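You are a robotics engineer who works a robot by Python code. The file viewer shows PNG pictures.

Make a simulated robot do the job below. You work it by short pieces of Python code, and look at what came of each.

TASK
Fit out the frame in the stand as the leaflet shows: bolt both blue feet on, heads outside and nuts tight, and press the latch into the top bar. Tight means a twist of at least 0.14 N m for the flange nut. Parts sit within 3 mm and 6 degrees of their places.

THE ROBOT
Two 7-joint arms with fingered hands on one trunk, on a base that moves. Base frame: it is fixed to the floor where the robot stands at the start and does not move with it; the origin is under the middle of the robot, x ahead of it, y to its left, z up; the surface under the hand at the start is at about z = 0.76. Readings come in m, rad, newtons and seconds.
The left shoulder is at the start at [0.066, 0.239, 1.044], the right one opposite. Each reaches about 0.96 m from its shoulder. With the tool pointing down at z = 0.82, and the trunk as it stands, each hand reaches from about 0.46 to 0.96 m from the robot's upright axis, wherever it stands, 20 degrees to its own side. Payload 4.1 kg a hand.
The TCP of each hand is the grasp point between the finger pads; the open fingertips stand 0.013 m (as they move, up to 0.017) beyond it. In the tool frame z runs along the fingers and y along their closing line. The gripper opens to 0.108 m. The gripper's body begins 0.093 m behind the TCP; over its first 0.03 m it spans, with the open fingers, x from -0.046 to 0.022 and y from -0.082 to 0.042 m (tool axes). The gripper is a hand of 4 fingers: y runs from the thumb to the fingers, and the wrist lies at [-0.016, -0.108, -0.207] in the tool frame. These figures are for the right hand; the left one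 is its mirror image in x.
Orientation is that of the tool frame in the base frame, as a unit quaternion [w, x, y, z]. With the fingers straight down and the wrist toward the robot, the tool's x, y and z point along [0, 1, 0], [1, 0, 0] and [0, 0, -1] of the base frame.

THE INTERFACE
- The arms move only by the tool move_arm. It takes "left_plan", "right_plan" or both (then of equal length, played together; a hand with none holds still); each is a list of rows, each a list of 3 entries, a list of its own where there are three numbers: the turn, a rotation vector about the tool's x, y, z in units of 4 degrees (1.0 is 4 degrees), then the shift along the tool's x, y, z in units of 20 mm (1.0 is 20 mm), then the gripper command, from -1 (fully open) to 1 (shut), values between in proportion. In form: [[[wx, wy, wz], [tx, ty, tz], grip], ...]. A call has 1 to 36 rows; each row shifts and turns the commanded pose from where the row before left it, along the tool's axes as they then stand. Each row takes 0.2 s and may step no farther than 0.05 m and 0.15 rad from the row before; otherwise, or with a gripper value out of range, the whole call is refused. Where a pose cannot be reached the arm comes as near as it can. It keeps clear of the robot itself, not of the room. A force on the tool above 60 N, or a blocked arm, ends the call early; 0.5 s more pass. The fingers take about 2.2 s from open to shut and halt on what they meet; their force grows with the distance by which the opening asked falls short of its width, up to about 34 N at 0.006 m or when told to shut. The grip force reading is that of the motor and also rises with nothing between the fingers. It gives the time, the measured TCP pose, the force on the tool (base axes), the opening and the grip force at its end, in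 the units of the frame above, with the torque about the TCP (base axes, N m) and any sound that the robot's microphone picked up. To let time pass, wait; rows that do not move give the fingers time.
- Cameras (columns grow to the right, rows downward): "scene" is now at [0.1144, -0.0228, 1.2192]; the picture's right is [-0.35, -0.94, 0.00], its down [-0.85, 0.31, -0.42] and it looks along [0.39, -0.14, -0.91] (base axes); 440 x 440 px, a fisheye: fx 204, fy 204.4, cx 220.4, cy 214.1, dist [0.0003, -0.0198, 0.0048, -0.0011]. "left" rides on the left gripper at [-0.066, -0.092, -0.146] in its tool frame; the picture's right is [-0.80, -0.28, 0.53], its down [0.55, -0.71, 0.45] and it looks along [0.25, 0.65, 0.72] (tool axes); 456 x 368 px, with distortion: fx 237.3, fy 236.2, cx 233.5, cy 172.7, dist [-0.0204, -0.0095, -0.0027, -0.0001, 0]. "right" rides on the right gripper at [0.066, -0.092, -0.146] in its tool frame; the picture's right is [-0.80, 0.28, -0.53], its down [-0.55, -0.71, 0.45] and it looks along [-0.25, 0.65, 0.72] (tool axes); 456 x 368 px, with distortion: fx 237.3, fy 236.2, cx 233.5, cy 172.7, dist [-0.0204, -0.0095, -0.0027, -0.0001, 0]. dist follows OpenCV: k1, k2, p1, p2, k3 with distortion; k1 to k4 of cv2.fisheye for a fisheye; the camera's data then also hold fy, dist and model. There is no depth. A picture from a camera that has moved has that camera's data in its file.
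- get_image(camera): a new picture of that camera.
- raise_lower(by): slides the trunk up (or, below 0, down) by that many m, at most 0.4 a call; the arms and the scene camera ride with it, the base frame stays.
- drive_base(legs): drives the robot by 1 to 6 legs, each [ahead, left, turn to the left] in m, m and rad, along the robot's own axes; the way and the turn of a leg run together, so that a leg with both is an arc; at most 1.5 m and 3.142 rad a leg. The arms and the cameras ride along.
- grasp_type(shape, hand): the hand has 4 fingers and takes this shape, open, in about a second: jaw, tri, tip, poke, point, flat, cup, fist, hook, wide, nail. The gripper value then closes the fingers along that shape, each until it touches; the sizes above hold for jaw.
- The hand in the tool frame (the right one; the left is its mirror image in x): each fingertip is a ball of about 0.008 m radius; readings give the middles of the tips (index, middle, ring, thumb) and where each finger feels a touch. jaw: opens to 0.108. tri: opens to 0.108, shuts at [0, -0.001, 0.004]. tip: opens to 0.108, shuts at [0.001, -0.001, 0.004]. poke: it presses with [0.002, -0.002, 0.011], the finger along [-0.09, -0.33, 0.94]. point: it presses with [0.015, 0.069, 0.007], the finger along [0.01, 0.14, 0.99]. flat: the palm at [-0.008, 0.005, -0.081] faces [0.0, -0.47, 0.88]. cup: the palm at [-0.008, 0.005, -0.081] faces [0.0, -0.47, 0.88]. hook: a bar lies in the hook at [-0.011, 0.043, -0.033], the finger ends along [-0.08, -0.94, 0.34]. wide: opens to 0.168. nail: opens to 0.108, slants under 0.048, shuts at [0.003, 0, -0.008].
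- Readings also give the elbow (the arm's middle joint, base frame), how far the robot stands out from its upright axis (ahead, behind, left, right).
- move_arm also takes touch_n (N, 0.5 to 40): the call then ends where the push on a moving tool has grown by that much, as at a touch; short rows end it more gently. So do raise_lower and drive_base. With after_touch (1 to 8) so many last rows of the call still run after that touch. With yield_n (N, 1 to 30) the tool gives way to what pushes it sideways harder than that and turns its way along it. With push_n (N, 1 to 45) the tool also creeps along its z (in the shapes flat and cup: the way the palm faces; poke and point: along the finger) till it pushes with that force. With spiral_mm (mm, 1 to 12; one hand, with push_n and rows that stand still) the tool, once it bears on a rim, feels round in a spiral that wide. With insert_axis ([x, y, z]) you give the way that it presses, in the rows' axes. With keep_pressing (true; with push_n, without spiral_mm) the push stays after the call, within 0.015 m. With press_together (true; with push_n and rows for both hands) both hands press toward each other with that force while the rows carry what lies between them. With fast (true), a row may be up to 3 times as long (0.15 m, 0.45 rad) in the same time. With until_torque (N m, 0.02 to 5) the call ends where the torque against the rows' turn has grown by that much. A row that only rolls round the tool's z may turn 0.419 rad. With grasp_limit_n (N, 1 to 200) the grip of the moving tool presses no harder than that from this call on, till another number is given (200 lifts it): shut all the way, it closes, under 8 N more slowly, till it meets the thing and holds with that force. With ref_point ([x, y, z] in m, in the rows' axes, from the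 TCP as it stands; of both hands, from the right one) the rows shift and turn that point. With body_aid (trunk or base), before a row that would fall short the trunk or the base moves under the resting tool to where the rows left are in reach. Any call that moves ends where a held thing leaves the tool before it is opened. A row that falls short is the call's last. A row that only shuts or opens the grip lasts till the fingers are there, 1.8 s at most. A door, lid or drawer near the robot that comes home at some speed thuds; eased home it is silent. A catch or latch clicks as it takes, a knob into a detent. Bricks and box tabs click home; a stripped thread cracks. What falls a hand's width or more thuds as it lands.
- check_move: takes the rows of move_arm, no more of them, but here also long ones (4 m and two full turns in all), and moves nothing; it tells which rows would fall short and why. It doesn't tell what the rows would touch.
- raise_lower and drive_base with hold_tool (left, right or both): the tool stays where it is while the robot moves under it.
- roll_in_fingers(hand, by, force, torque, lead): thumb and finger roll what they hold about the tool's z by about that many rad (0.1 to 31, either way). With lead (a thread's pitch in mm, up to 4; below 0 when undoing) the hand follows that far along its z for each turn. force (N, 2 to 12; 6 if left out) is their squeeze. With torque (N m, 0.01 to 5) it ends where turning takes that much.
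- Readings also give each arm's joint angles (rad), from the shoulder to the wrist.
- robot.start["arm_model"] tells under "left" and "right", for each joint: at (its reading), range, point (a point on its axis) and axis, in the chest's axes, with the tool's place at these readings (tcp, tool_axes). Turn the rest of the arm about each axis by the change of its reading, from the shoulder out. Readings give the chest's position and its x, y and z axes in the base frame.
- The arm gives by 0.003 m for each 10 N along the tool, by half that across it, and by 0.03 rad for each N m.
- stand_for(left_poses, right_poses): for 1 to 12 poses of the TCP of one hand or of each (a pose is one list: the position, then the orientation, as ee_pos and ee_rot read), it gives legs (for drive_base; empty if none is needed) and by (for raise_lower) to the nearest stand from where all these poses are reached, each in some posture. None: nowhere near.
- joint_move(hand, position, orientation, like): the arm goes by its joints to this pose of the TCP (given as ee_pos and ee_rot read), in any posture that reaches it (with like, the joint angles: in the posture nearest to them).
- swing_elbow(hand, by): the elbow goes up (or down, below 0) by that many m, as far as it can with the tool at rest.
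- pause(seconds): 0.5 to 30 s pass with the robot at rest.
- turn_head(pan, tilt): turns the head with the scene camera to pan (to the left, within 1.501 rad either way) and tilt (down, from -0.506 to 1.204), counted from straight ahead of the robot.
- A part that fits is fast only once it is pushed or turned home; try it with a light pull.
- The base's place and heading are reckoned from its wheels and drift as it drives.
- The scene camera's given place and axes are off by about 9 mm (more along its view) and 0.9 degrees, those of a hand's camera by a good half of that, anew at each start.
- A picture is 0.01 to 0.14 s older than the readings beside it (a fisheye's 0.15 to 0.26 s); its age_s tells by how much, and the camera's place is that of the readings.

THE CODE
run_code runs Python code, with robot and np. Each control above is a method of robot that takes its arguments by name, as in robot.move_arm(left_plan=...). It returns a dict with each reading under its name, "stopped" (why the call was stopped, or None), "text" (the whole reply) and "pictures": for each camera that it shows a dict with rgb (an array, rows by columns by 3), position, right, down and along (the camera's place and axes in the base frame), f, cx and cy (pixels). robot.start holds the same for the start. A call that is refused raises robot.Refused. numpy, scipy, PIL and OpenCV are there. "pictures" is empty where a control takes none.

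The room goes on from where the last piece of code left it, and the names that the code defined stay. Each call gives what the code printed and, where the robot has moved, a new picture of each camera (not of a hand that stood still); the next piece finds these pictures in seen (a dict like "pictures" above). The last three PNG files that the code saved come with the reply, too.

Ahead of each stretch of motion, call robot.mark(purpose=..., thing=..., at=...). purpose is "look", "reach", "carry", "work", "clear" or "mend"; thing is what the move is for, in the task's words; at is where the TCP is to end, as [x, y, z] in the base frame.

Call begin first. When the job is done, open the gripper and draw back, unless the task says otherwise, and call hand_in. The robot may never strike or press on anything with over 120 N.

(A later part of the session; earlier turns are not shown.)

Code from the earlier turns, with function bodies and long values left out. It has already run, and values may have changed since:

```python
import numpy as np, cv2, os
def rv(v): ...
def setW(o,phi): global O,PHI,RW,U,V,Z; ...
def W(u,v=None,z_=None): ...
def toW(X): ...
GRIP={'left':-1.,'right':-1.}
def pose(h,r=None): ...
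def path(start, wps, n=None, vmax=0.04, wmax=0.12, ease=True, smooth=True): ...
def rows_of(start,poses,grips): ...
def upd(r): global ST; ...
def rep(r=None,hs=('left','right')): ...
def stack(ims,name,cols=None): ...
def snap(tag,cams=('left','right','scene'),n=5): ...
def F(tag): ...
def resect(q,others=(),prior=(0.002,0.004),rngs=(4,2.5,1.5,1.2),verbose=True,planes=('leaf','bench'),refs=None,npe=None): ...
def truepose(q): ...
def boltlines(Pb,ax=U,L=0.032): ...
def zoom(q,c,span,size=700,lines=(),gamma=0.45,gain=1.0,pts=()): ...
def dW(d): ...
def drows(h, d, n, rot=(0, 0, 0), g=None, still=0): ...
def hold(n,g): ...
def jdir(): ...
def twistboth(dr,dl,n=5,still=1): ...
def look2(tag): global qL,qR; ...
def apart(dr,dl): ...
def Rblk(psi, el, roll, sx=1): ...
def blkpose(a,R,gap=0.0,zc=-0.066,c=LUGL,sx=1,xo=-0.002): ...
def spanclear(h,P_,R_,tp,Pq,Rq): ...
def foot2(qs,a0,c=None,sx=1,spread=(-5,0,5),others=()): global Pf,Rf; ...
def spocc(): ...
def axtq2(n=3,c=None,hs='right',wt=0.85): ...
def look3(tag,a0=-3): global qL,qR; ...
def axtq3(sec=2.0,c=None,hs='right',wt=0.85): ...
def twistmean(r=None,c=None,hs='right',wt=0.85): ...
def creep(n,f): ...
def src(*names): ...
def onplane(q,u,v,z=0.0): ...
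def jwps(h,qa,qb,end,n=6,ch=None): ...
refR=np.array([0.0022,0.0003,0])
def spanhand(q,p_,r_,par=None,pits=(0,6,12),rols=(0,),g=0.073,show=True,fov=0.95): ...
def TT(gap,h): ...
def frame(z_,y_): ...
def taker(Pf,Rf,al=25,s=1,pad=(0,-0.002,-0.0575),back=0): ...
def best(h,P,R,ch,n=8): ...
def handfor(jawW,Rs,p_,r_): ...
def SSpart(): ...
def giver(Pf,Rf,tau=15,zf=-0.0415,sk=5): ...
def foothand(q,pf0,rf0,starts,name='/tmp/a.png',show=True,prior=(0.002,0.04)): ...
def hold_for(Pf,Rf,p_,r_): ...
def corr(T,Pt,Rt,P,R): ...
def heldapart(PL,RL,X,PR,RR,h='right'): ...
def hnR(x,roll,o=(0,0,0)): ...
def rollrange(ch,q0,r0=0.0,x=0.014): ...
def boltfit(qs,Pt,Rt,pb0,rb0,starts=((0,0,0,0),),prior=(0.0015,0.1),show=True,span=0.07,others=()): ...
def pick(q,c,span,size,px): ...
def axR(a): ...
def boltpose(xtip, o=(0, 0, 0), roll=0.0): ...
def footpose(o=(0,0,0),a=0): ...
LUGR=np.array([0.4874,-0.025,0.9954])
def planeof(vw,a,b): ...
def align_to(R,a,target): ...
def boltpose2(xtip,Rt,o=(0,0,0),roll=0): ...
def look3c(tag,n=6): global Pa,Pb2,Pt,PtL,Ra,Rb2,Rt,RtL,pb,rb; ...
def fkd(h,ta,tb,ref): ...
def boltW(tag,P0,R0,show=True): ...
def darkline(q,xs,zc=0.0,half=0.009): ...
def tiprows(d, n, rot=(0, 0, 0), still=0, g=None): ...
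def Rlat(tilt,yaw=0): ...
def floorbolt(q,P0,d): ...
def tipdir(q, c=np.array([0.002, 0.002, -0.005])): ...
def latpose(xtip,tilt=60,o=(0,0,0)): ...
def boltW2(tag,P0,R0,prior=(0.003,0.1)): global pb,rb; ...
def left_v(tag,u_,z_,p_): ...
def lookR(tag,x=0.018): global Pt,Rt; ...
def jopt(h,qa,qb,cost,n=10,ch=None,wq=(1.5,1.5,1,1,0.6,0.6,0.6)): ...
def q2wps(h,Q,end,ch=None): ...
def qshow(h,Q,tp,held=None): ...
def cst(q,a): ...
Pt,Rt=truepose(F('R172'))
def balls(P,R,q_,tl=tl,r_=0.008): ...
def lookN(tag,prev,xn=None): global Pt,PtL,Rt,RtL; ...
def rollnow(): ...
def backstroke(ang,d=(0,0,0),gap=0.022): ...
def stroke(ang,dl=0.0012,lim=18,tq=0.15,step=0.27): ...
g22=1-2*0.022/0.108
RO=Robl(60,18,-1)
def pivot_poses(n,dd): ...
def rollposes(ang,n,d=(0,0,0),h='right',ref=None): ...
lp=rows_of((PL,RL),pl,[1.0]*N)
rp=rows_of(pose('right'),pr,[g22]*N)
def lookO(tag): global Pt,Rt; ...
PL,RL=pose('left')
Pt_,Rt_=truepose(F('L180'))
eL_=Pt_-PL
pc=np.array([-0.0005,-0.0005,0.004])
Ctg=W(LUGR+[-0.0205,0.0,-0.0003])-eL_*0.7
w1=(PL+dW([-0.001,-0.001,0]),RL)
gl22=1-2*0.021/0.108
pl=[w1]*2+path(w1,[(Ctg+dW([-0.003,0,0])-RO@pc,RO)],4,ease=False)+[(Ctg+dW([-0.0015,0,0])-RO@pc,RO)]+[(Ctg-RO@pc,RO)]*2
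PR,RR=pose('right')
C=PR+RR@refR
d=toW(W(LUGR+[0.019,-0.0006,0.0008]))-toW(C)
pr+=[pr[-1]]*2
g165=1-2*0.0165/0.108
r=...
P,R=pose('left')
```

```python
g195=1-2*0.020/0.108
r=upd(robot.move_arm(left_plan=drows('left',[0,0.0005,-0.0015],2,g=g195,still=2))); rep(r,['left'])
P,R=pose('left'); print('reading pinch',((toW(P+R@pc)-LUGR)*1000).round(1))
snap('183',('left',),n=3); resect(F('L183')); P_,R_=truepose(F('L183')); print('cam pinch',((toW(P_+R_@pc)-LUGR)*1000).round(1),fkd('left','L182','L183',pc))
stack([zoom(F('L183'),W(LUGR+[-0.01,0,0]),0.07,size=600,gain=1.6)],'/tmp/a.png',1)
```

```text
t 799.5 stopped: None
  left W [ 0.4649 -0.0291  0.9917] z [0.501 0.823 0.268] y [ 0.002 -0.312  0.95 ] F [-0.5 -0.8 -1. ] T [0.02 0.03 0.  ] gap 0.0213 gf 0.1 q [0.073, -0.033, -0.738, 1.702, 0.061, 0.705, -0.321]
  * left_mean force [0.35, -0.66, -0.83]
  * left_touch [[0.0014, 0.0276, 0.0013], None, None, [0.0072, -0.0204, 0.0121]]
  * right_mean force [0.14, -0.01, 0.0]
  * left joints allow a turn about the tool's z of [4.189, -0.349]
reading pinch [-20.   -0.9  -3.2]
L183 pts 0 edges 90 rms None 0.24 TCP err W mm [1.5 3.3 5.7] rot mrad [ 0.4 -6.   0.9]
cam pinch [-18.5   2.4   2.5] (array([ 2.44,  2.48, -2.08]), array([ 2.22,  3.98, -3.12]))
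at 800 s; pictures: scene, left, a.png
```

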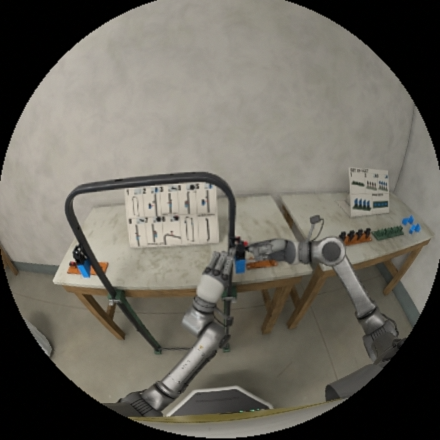

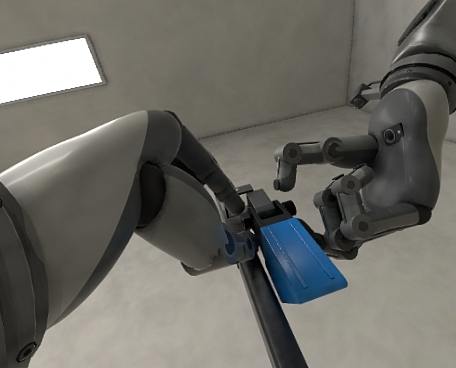

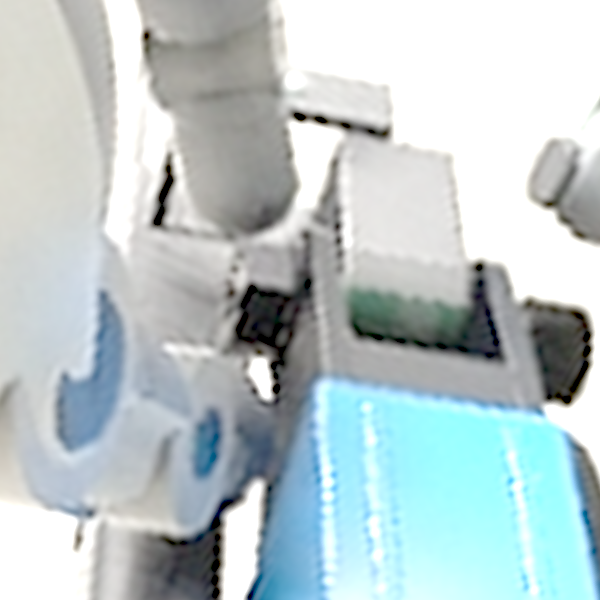

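```python
robot.mark(purpose='work',thing='screw the right bolt into its nut',at=[float(x) for x in pose('right')[0]])
lp=hold(1,g165)+drows('left',[0.001,0,0.002],2,g=1.0,still=3); rp=drows('right',[0.0008,0,-0.0006],1)+hold(5,1.0)
r=upd(robot.move_arm(left_plan=lp,right_plan=rp,grasp_limit_n=10)); GRIP['left']=GRIP['right']=1.0; rep(r)
lookO('184'); P,R=pose('left'); print('reading pinch',((toW(P+R@pc)-LUGR)*1000).round(1))
```

```text
t 801.2 stopped: None
  left W [ 0.4662 -0.0294  0.9954] z [0.501 0.823 0.268] y [ 0.002 -0.312  0.95 ] F [-2.6  0.2 -1. ] T [-0.03  0.01 -0.01] gap 0.016 gf 9.6 q [0.075, -0.037, -0.737, 1.705, 0.061, 0.698, -0.321]
  right W [ 0.5041 -0.0269  0.995 ] z [-1.     0.012  0.006] y [ 0.005  0.777 -0.63 ] F [ 0.4 -0.8  0.6] T [ 0.    0.01 -0.02] gap 0.0085 gf 10.1 q [0.188, 0.682, -0.072, 1.96, -1.667, 1.016, -1.682]
  * left_mean force [-1.65, -0.47, -0.8]
  * left_touch [[-0.0018, 0.0069, 0.0045], None, None, [-0.0021, -0.0072, 0.0033]]
  * right_mean force [0.16, 0.07, 0.06]
  * right_touch [[0.0033, 0.008, -0.0076], None, None, [0.0035, -0.0048, -0.007]]
  * left joints allow a turn about the tool's z of [4.189, -0.349]
  * right joints allow a turn about the tool's z of [6.283, -0.873]
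R184 pts 264 edges 295 rms 0.12 0.32 TCP err W mm [-0.5  0.8 -1. ] rot mrad [-1.  -1.3  0. ]
S184 pts 111 edges 314 rms 0.15 0.3 
L184 pts 0 edges 78 rms None 0.21 TCP err W mm [0.4 4.2 3.8] rot mrad [ 1.6 -5.4 -0.4]
right ref [16.2  0.5  0.2] roll 0.68
left pinch [-18.4   3.    4.4]
reading pinch [-18.8  -1.2   0.5]
at 802 s; pictures: scene, right, left, a.png
```

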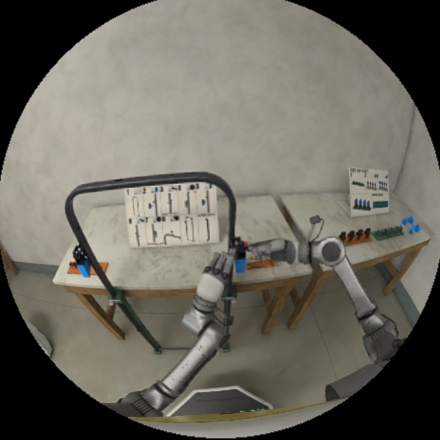

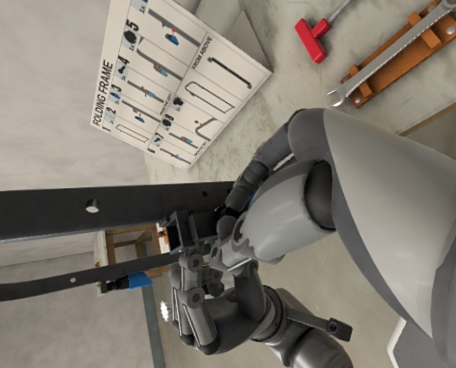

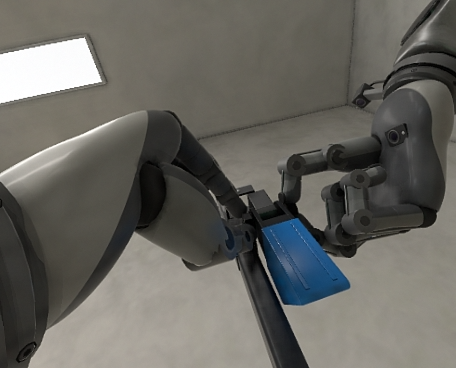

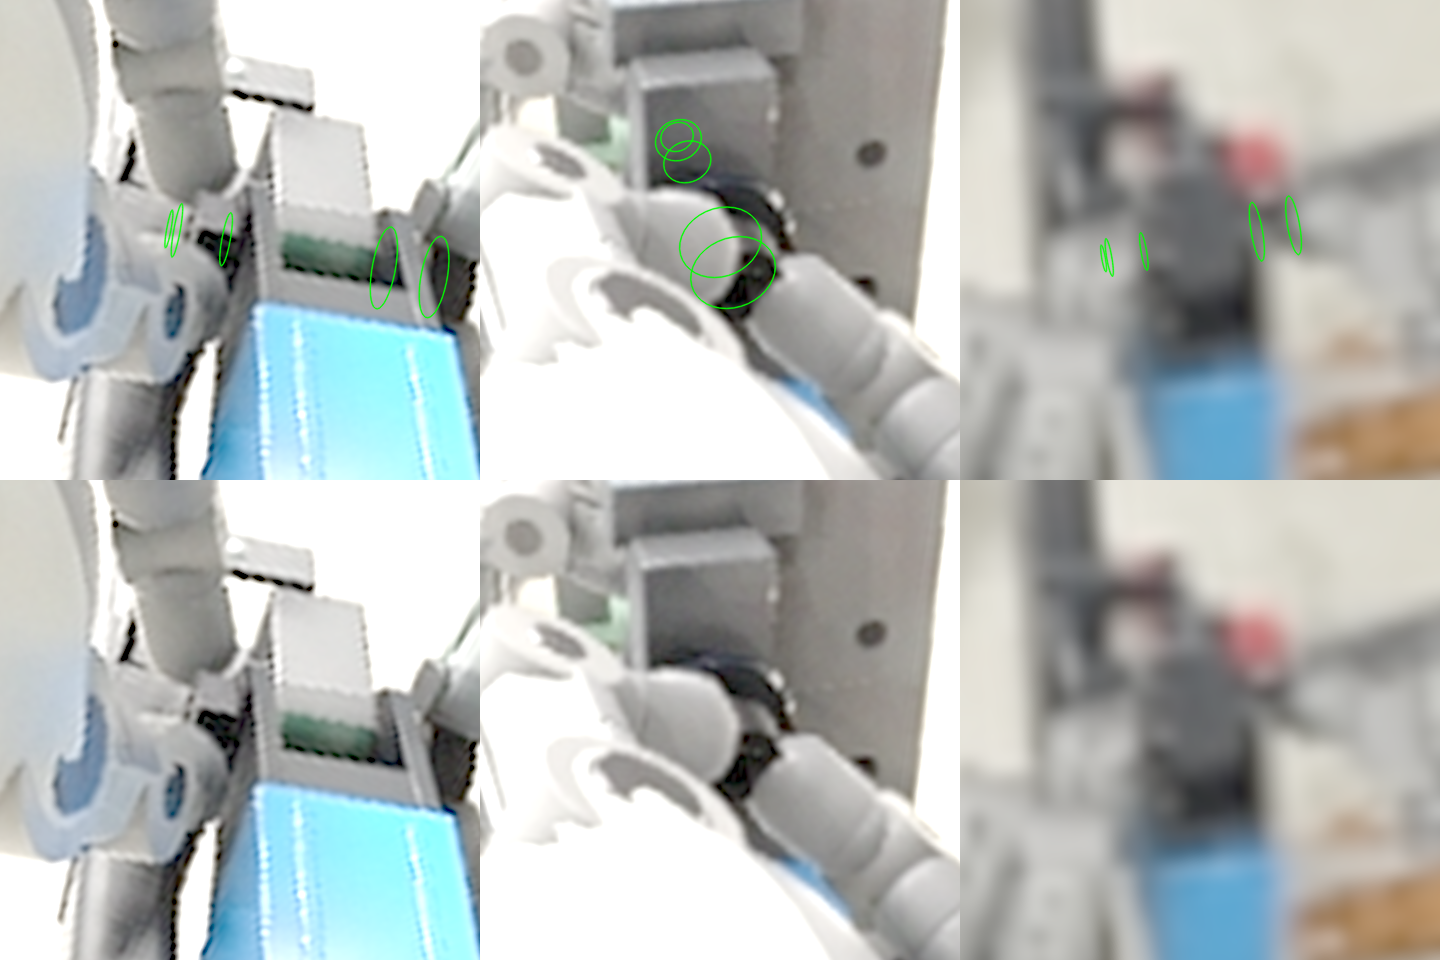

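```python
def comp(a):  # offset (W, m) against the arm's own error over the roll
    A=[-5.6,-4.0,-2.4,-0.7]; O=np.array([[0,0,0],[-0.5,1.2,-0.3],[-0.5,0,-0.9],[-0.6,-1.8,-1.5]])/1000
    return np.array([np.interp(a,A,O[:,k]) for k in range(3)])
def strokerows(a0,a1,n,g,d=(0,0,0),lead=0.0,pre=0):
    P,R=pose('right'); C=P+R@refR; w=np.ones(n); w[0]=w[-1]=0.5; f=np.cumsum(w)/w.sum(); ps=[]
    ps+=[(P+dW(d)*(k+1)/pre,R) for k in range(pre)]
    for x in f:
        a=a0+(a1-a0)*x; R_=R@rv([0,0,a-a0]); ps.append((C+dW(np.array(d)*(1 if pre else x)+comp(a)-comp(a0)+[-lead*(a-a0)/2/np.pi,0,0])-R_@refR,R_))
    return rows_of((P,R),ps,[g]*len(ps))
r=upd(robot.move_arm(right_plan=strokerows(-5.6,-0.7,19,1.0,lead=0.00125),until_torque=0.12)); rep(r); print(rollnow())
lookO('185')
```

```text
t 809.8 stopped: None
  left W [ 0.4665 -0.03    0.995 ] z [0.502 0.822 0.268] y [ 0.001 -0.311  0.95 ] F [-1.1 -2.7 -1.3] T [-0.02 -0.03 -0.02] gap 0.0135 gf 5.5 q [0.073, -0.035, -0.738, 1.707, 0.061, 0.696, -0.319]
  right W [ 0.5029 -0.0264  0.9934] z [-1.     0.003  0.009] y [0.008 0.767 0.642] F [-0.2  1.1 -1.8] T [-0.03  0.02 -0.02] gap 0.0076 gf 6.2 q [0.182, 0.82, -0.642, 1.909, 0.211, 0.543, 1.578]
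  * left_touch [[-0.0013, 0.006, 0.0061], None, None, [0.0009, -0.0066, 0.0062]]
  * right_touch [[0.0025, 0.0081, -0.0027], None, None, [0.0044, -0.0049, -0.0044]]
  * right joints allow a turn about the tool's z of [3.665, -5.76]
-0.6972038376712894
R185 pts 31 edges 110 rms 0.18 0.22 TCP err W mm [1.1 1.5 0.4] rot mrad [ 4.8 -1.  -2.4]
S185 pts 98 edges 312 rms 0.16 0.3 
L185 pts 0 edges 69 rms None 0.21 TCP err W mm [0.2 3.6 2.9] rot mrad [ 0.3 -5.7 -0.4]
right ref [16.7 -1.1  0.3] roll -0.7
left pinch [-18.3   1.8   3. ]
at 810 s; pictures: scene, right, a.png
```

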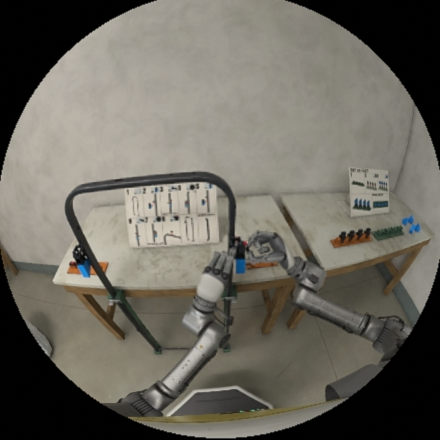

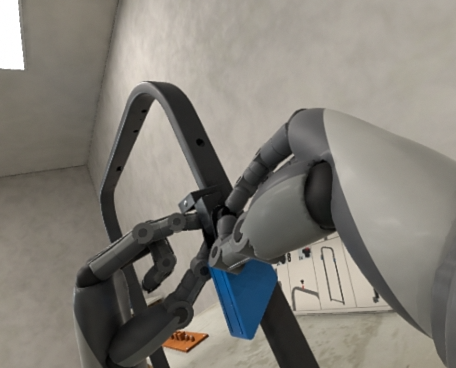

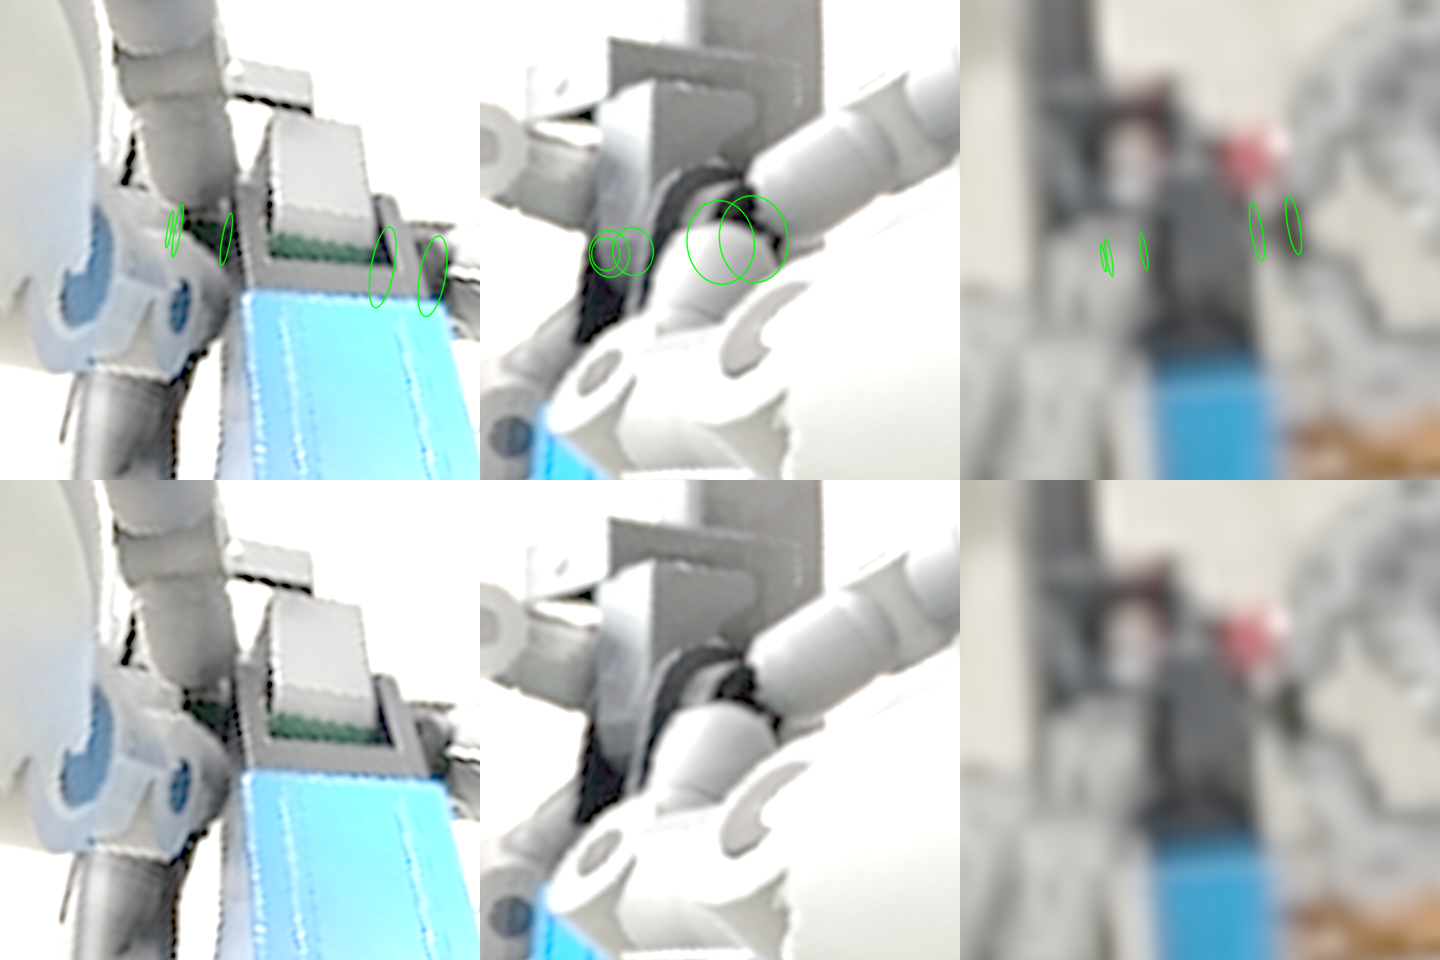

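```python
def back(d=(0,0,0),dl=None):
    rp=hold(1,g22)+strokerows(-0.7,-5.6,14,g22,d=d); kw={}
    if dl is not None: kw['left_plan']=drows('left',dl,2,still=len(rp)-2)
    r=upd(robot.move_arm(right_plan=rp,**kw)); GRIP['right']=g22; rep(r); return r
r=back((-0.0008,0,0),(0.0003,0.0012,0.0003))
lookO('186')
stack([zoom(F('L'+t),W(LUGR+[0.0,0,0]),0.06,size=480,gain=1.8) for t in('181','183','186')]+[zoom(F('R'+t),W(LUGR+[0.015,0,0]),0.04,size=480,gain=1.8) for t in('181','182','186')],'/tmp/b.png',3)
```

```text
t 818.3 stopped: None
  left W [ 0.4663 -0.0297  0.9951] z [0.502 0.822 0.268] y [ 0.001 -0.311  0.95 ] F [-1.8 -3.5 -2. ] T [-0.01 -0.01 -0.02] gap 0.0108 gf 4.8 q [0.073, -0.035, -0.738, 1.707, 0.061, 0.698, -0.319]
  right W [ 0.5024 -0.0267  0.9943] z [-1.     0.006 -0.006] y [ 0.009  0.779 -0.627] F [0.2 0.9 0.1] T [0.01 0.03 0.  ] gap 0.0236 gf 0.1 q [0.199, 0.709, -0.098, 1.958, -1.662, 0.991, -1.681]
  * left_touch [[-0.001, 0.0064, 0.0056], None, None, [0.0003, -0.0074, 0.006]]
  * left joints allow a turn about the tool's z of [4.189, -0.349]
  * right joints allow a turn about the tool's z of [6.283, -0.873]
R186 pts 261 edges 307 rms 0.13 0.29 TCP err W mm [-0.1  0.8 -0.3] rot mrad [-1.2  2.7 -4.2]
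S186 pts 109 edges 315 rms 0.15 0.3 
L186 pts 0 edges 74 rms None 0.2 TCP err W mm [0.3 2.8 2. ] rot mrad [ 0.2 -6.  -1.2]
right ref [14.9  0.7  0.1] roll 0.68
left pinch [-18.4   1.3   2.3]
at 819 s; pictures: scene, right, a.png, b.png
```

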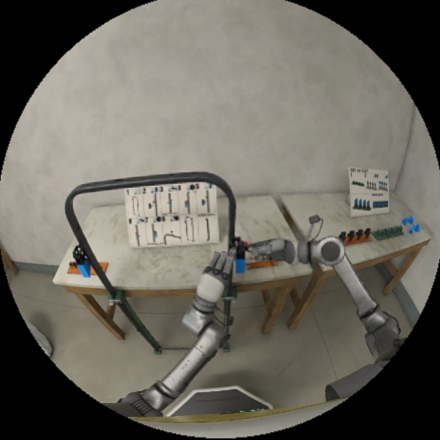

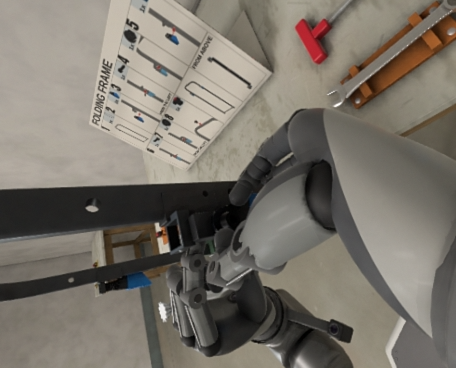

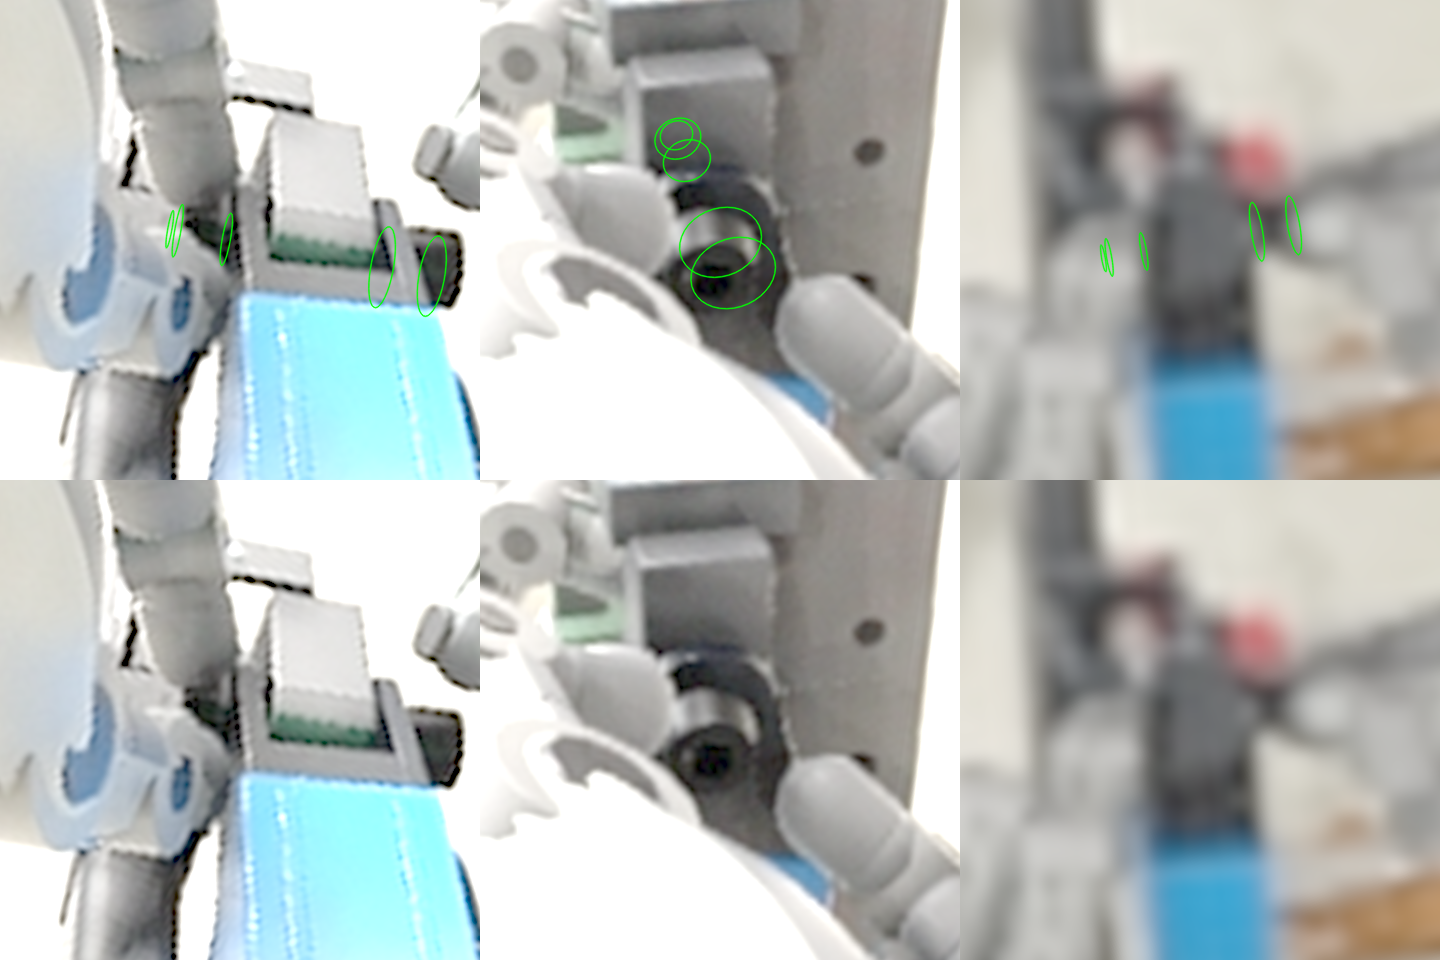

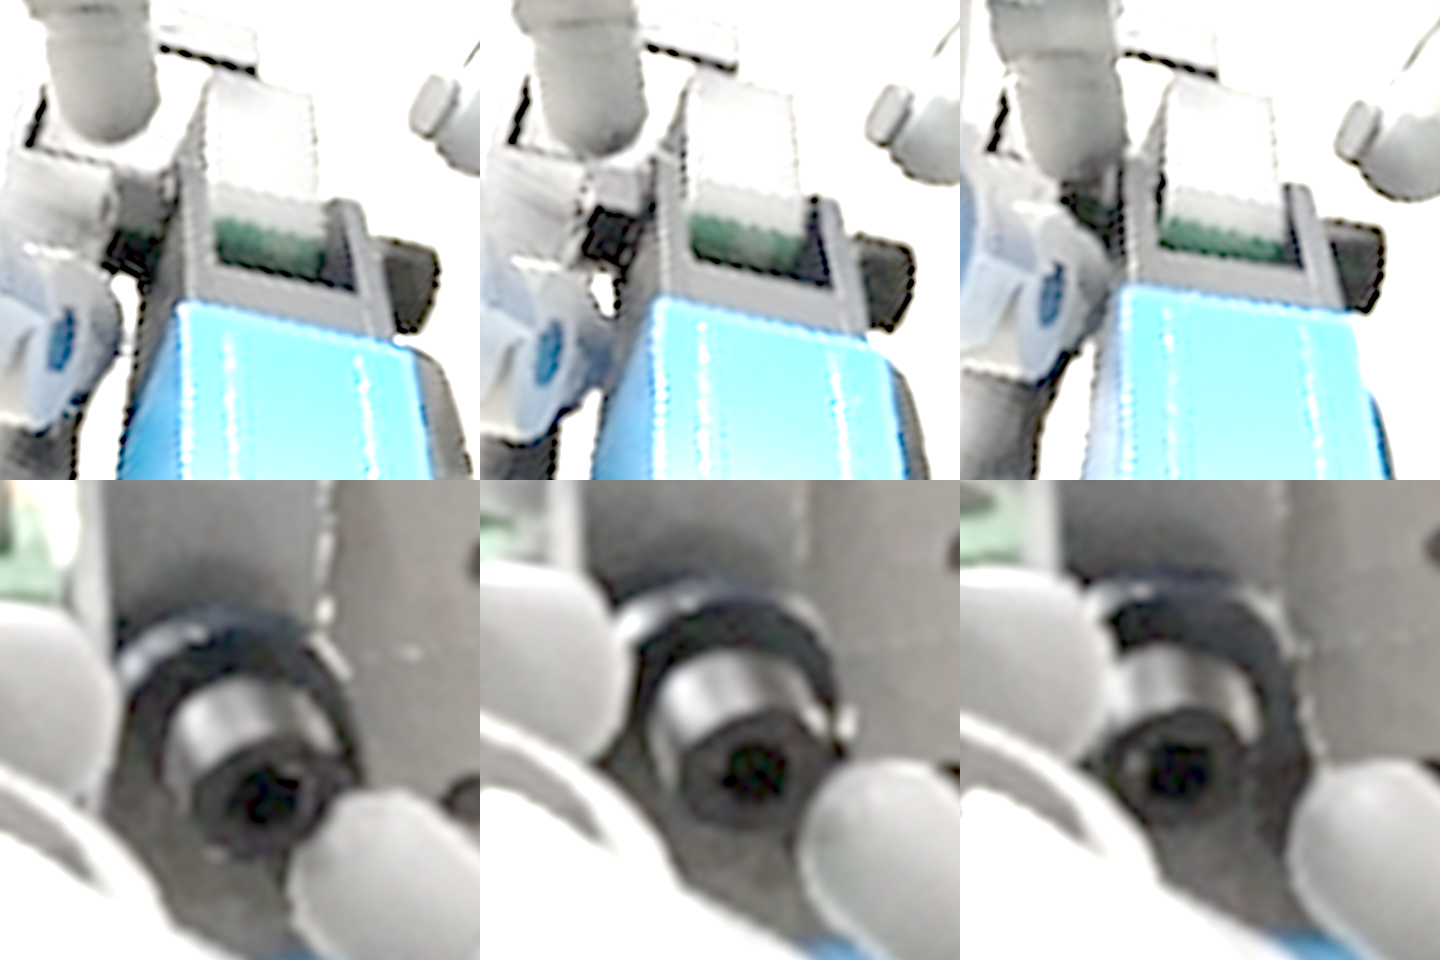

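```python
g185=1-2*0.0185/0.108
r=upd(robot.move_arm(left_plan=drows('left',[0,-0.0003,-0.001],2,g=g185,still=1)+drows('left',[0,0,0.001],1,g=1.0,still=3),grasp_limit_n=8)); GRIP['left']=1.0; rep(r,['left'])
P,R=pose('left'); print('reading pinch',((toW(P+R@pc)-LUGR)*1000).round(1))
lookO('187')
```

```text
t 825.2 stopped: None
  left W [ 0.4679 -0.0297  0.9936] z [0.501 0.822 0.271] y [ 0.002 -0.314  0.949] F [-2.  -1.2 -0.1] T [0.   0.   0.04] gap 0.0126 gf 8.0 q [0.075, -0.038, -0.738, 1.703, 0.059, 0.698, -0.323]
  * left_mean force [-1.69, -0.69, 0.08]
  * left_touch [[0.0005, 0.0077, 0.0055], None, None, [0.0003, -0.0089, 0.0066]]
  * right_mean force [0.2, -0.03, -0.01]
  * left joints allow a turn about the tool's z of [4.189, -0.175]
reading pinch [-17.1  -1.5  -1.3]
R187 pts 257 edges 304 rms 0.13 0.31 TCP err W mm [-0.9 -0.5 -1.2] rot mrad [ 0.9  1.3 -3.6]
S187 pts 117 edges 315 rms 0.15 0.29 
L187 pts 0 edges 70 rms None 0.18 TCP err W mm [-0.2  4.3  2.9] rot mrad [-1.2 -3.3  1.6]
right ref [14.9  0.6 -0.1] roll 0.68
left pinch [-17.3   2.8   1.7]
at 826 s; pictures: scene, a.png
```

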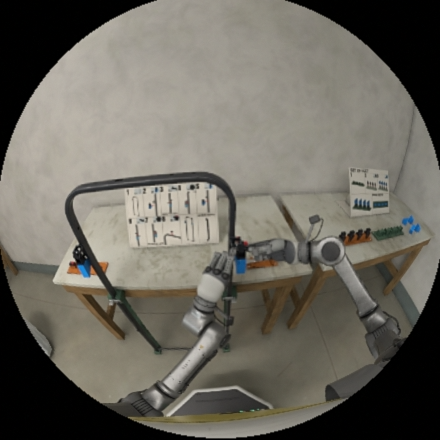

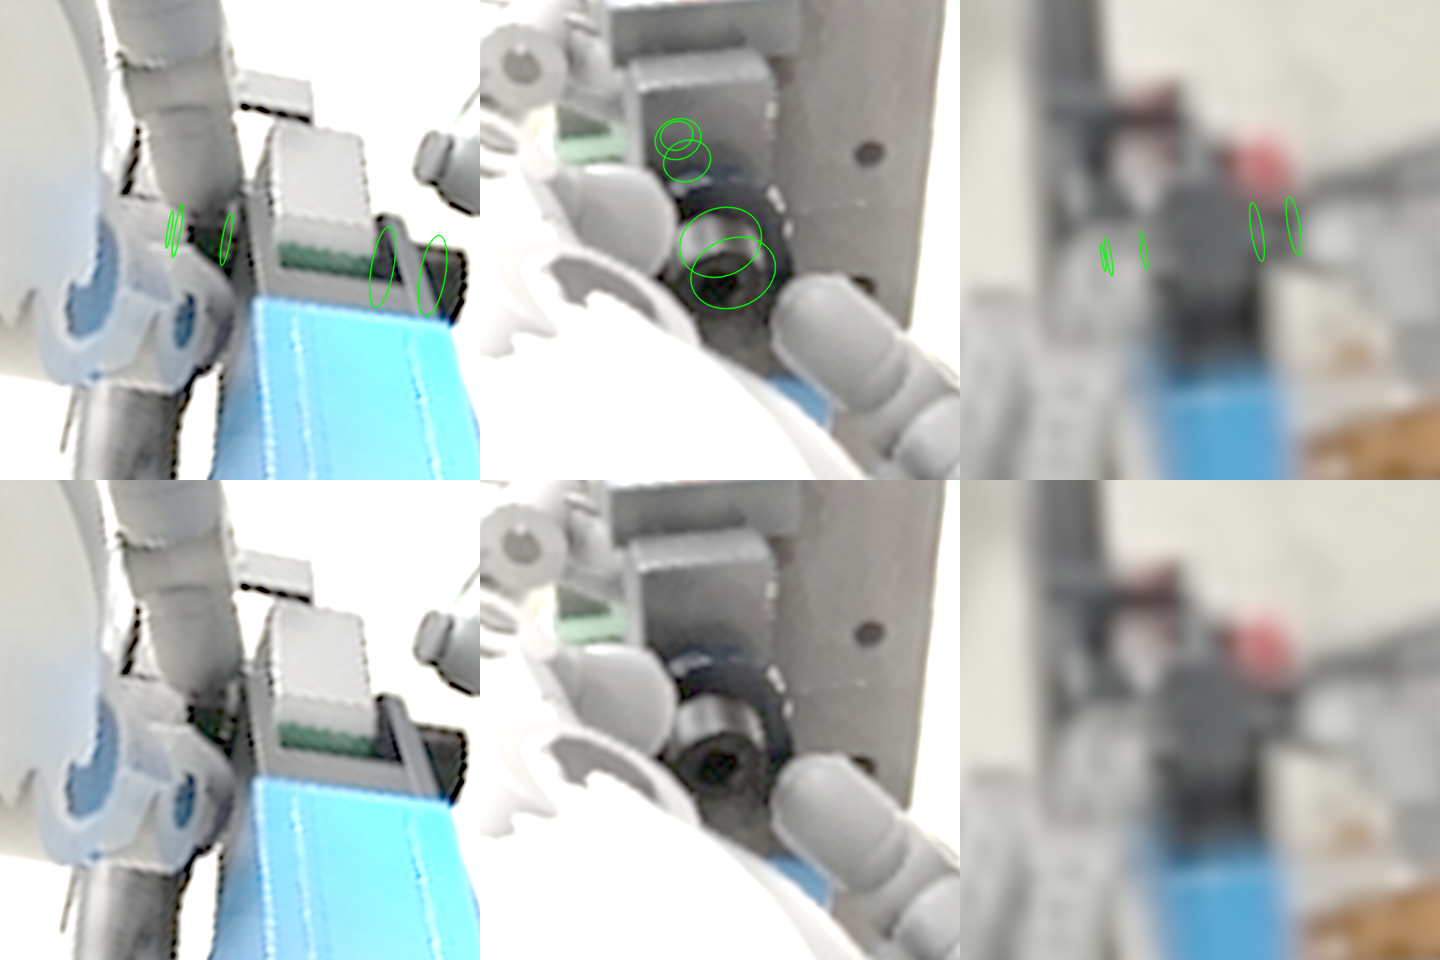

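```python
def grip_stroke(d,lim=10,tq=0.1):
    r=upd(robot.move_arm(right_plan=drows('right',d,1)+hold(1,1.0),grasp_limit_n=lim)); GRIP['right']=1.0
    print('grip',r['right_finger_gap'],r.get('right_touch'),r.get('left_touch'))
    t=r.get('right_touch')
    if not t or t[0] is None or t[3] is None or r['right_finger_gap']<0.002: print('no good grip'); return r
    r=upd(robot.move_arm(right_plan=strokerows(-5.6,-0.7,18,1.0,lead=0.00125),until_torque=tq)); rep(r); print(rollnow()); return r
r=grip_stroke([-0.0003,-0.0012,0])
snap('188',n=2)
for c_ in 'RL': resect(F(c_+'188'))
stack([zoom(F('L188'),W(LUGR),0.07,size=600,gain=1.8),zoom(F('R188'),W(LUGR+[0.012,0,0]),0.07,size=600,gain=1.6)],'/tmp/a.png',2)
```

```text
grip 0.0094 [[0.0025, 0.0067, -0.0038], None, None, [0.0013, -0.0051, -0.0086]] [[-0.0011, 0.0072, 0.0057], None, None, [-0.0014, -0.0092, 0.0074]]
t 835.3 stopped: None
  left W [ 0.4668 -0.0302  0.9937] z [0.503 0.821 0.27 ] y [ 0.    -0.312  0.95 ] F [-2.9 -3.6  0.3] T [-0.02 -0.03  0.02] gap 0.0112 gf 4.4 q [0.073, -0.035, -0.74, 1.703, 0.061, 0.703, -0.321]
  right W [ 0.5026 -0.0267  0.9947] z [-1.     0.008  0.009] y [0.011 0.764 0.645] F [3.  3.9 0. ] T [ 0.01  0.03 -0.01] gap 0.0071 gf 10.0 q [0.178, 0.813, -0.635, 1.911, 0.201, 0.541, 1.581]
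  * left_touch [[-0.0027, 0.0069, 0.006], None, None, [-0.0003, -0.0071, 0.0067]]
  * right_touch [[0.0004, 0.0067, -0.002], None, None, [0.0017, -0.0061, -0.0028]]
  * right joints allow a turn about the tool's z of [3.665, -5.76]
-0.7016767600649427
R188 pts 26 edges 100 rms 0.17 0.21 TCP err W mm [ 0.2  2.4 -0.8] rot mrad [5.2 1.3 2.6]
L188 pts 0 edges 68 rms None 0.22 TCP err W mm [0.4 1.  0.6] rot mrad [ 1.9 -0.1  5. ]
at 835 s; pictures: scene, right, a.png
```

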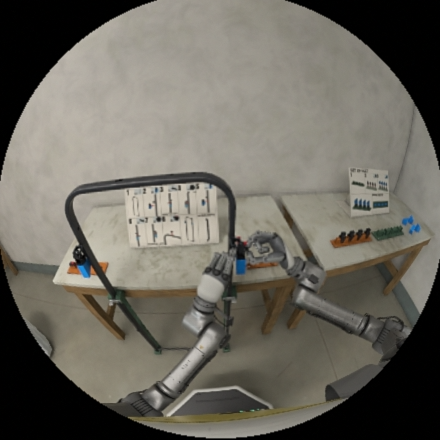

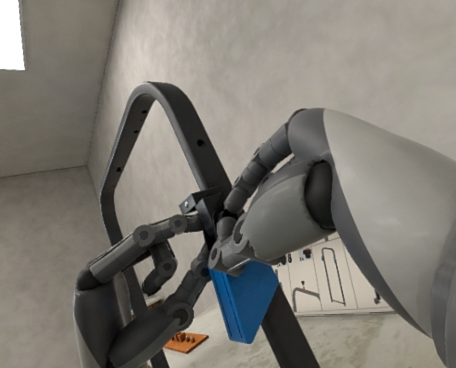

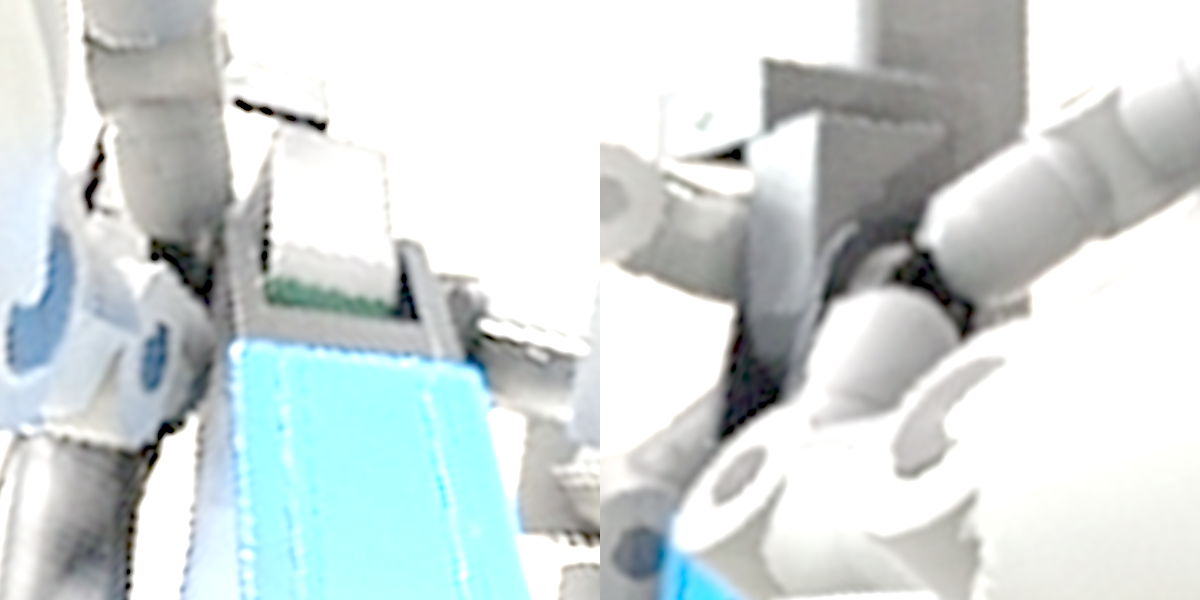

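```python
rp=hold(1,g22)+strokerows(-0.7,-5.6,14,g22,d=(0.0003,0.0008,0))
lp=hold(8,1.0)+drows('left',[-0.0005,0.0015,-0.001],3,g=g185,still=1)+drows('left',[0,0,0.001],1,g=1.0,still=2)
snapL=None
r=upd(robot.move_arm(left_plan=lp,right_plan=rp,grasp_limit_n=8)); GRIP['right']=g22; rep(r)
P,R=pose('left'); print('reading pinch',((toW(P+R@pc)-LUGR)*1000).round(1))
lookO('189')
stack([zoom(F('L'+t),W(LUGR+[0.0,0,0]),0.06,size=480,gain=1.8) for t in('183','187','189')]+[zoom(F('R'+t),W(LUGR+[0.015,0,0]),0.04,size=480,gain=1.8) for t in('182','187','189')],'/tmp/a.png',3)
```

```text
t 843.7 stopped: None
  left W [ 0.466  -0.0274  0.995 ] z [0.504 0.821 0.27 ] y [ 0.002 -0.313  0.95 ] F [-1.2 -2.1 -1. ] T [ 0.06 -0.02  0.01] gap 0.0115 gf 6.2 q [0.079, -0.037, -0.737, 1.703, 0.061, 0.7, -0.319]
  right W [ 0.5038 -0.028   0.9944] z [-1.     0.007 -0.008] y [ 0.01   0.78  -0.626] F [-0.7  1.1 -2.2] T [-0.05  0.03  0.01] gap 0.0235 gf 0.0 q [0.194, 0.71, -0.098, 1.967, -1.667, 0.988, -1.674]
  * left_touch [[-0.0009, 0.0136, 0.001], None, None, [-0.0001, -0.0057, 0.0032]]
  * right_touch [[0.0048, 0.0165, 0.0009], None, None, None]
  * left joints allow a turn about the tool's z of [4.189, -0.175]
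  * right joints allow a turn about the tool's z of [6.283, -0.873]
reading pinch [-18.9   0.8   0.1]
R189 pts 242 edges 290 rms 0.09 0.3 TCP err W mm [-0.8  1.6 -1. ] rot mrad [-2.5  5.3 -3.1]
S189 pts 117 edges 314 rms 0.17 0.31 
L189 pts 0 edges 82 rms None 0.21 TCP err W mm [-0.5 -0.7  1. ] rot mrad [ 3.2 -0.5  7.6]
right ref [15.6  0.3 -0.5] roll 0.68
left pinch [-19.4   0.1   1.1]
at 844 s; pictures: scene, right, a.png
```

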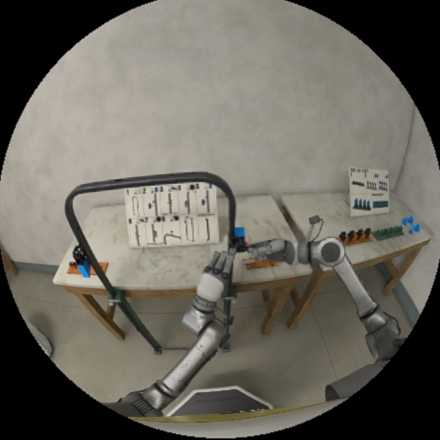

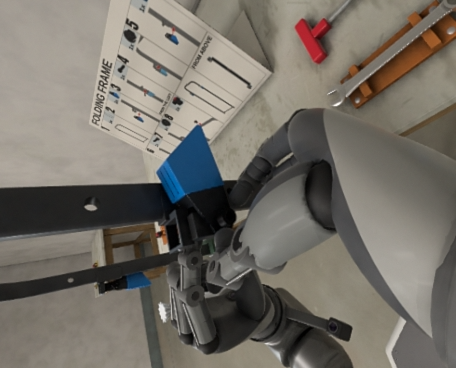

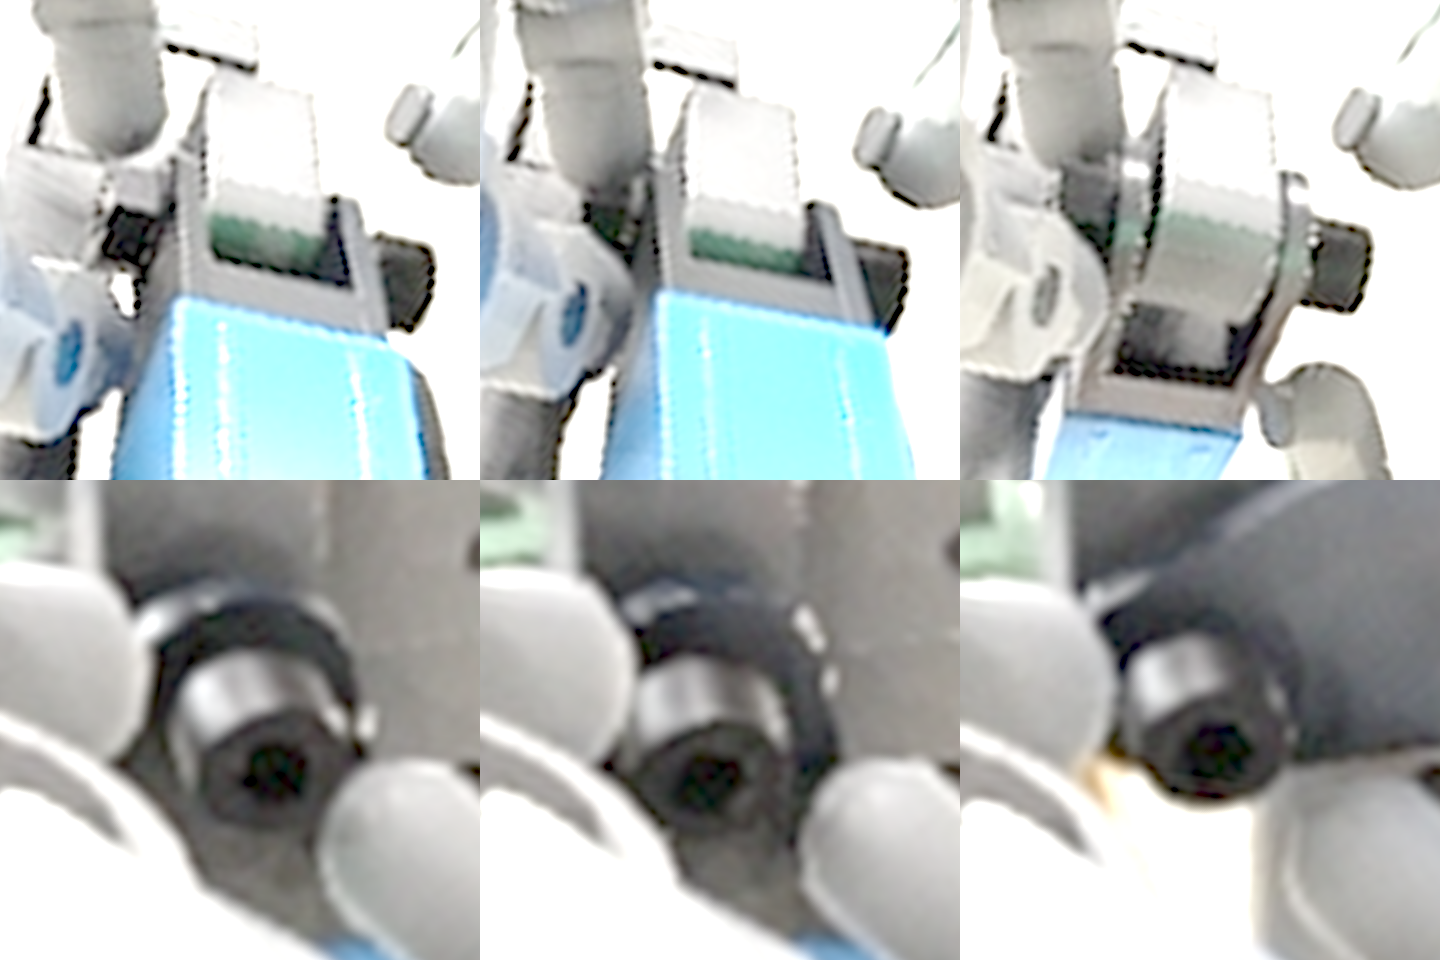

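```python
robot.mark(purpose='mend',thing='let the right foot hang down again',at=[float(x) for x in pose('right')[0]])
r=upd(robot.move_arm(right_plan=strokerows(-5.6,-3.75,9,g22)+drows('right',[0,0,0],1,g=g22))); rep(r); print(rollnow())
lookO('190')
```

```text
t 846.5 stopped: None
  left W [ 0.466  -0.0273  0.995 ] z [0.499 0.824 0.269] y [ 0.003 -0.312  0.95 ] F [-0.2 -0.1 -1.1] T [ 0.03  0.02 -0.01] gap 0.0118 gf 7.6 q [0.077, -0.037, -0.737, 1.703, 0.061, 0.7, -0.321]
  right W [ 0.5008 -0.0244  0.9979] z [-1.     0.008  0.007] y [-0.011 -0.82  -0.572] F [ 1.1 -0.6  0.5] T [0.   0.   0.03] gap 0.0214 gf 0.0 q [0.628, 0.742, -0.44, 1.424, -0.988, 1.744, -0.4]
  * left_touch [[-0.0005, 0.0096, 0.0024], None, None, [-0.0009, -0.0074, 0.004]]
  * right joints allow a turn about the tool's z of [6.283, -2.618]
2.5324817096023127
R190 pts 0 edges 264 rms None 0.24 TCP err W mm [ 2.5 -0.2 -0.4] rot mrad [ 6.  -2.4 -0.7]
S190 pts 111 edges 317 rms 0.14 0.31 
L190 pts 0 edges 82 rms None 0.22 TCP err W mm [-0.6 -1.1 -1. ] rot mrad [ 3.6 -2.4  1.2]
right ref [15.9  1.4  0.1] roll 2.53
left pinch [-19.6  -0.2  -0.8]
at 847 s; pictures: scene, right, a.png
```

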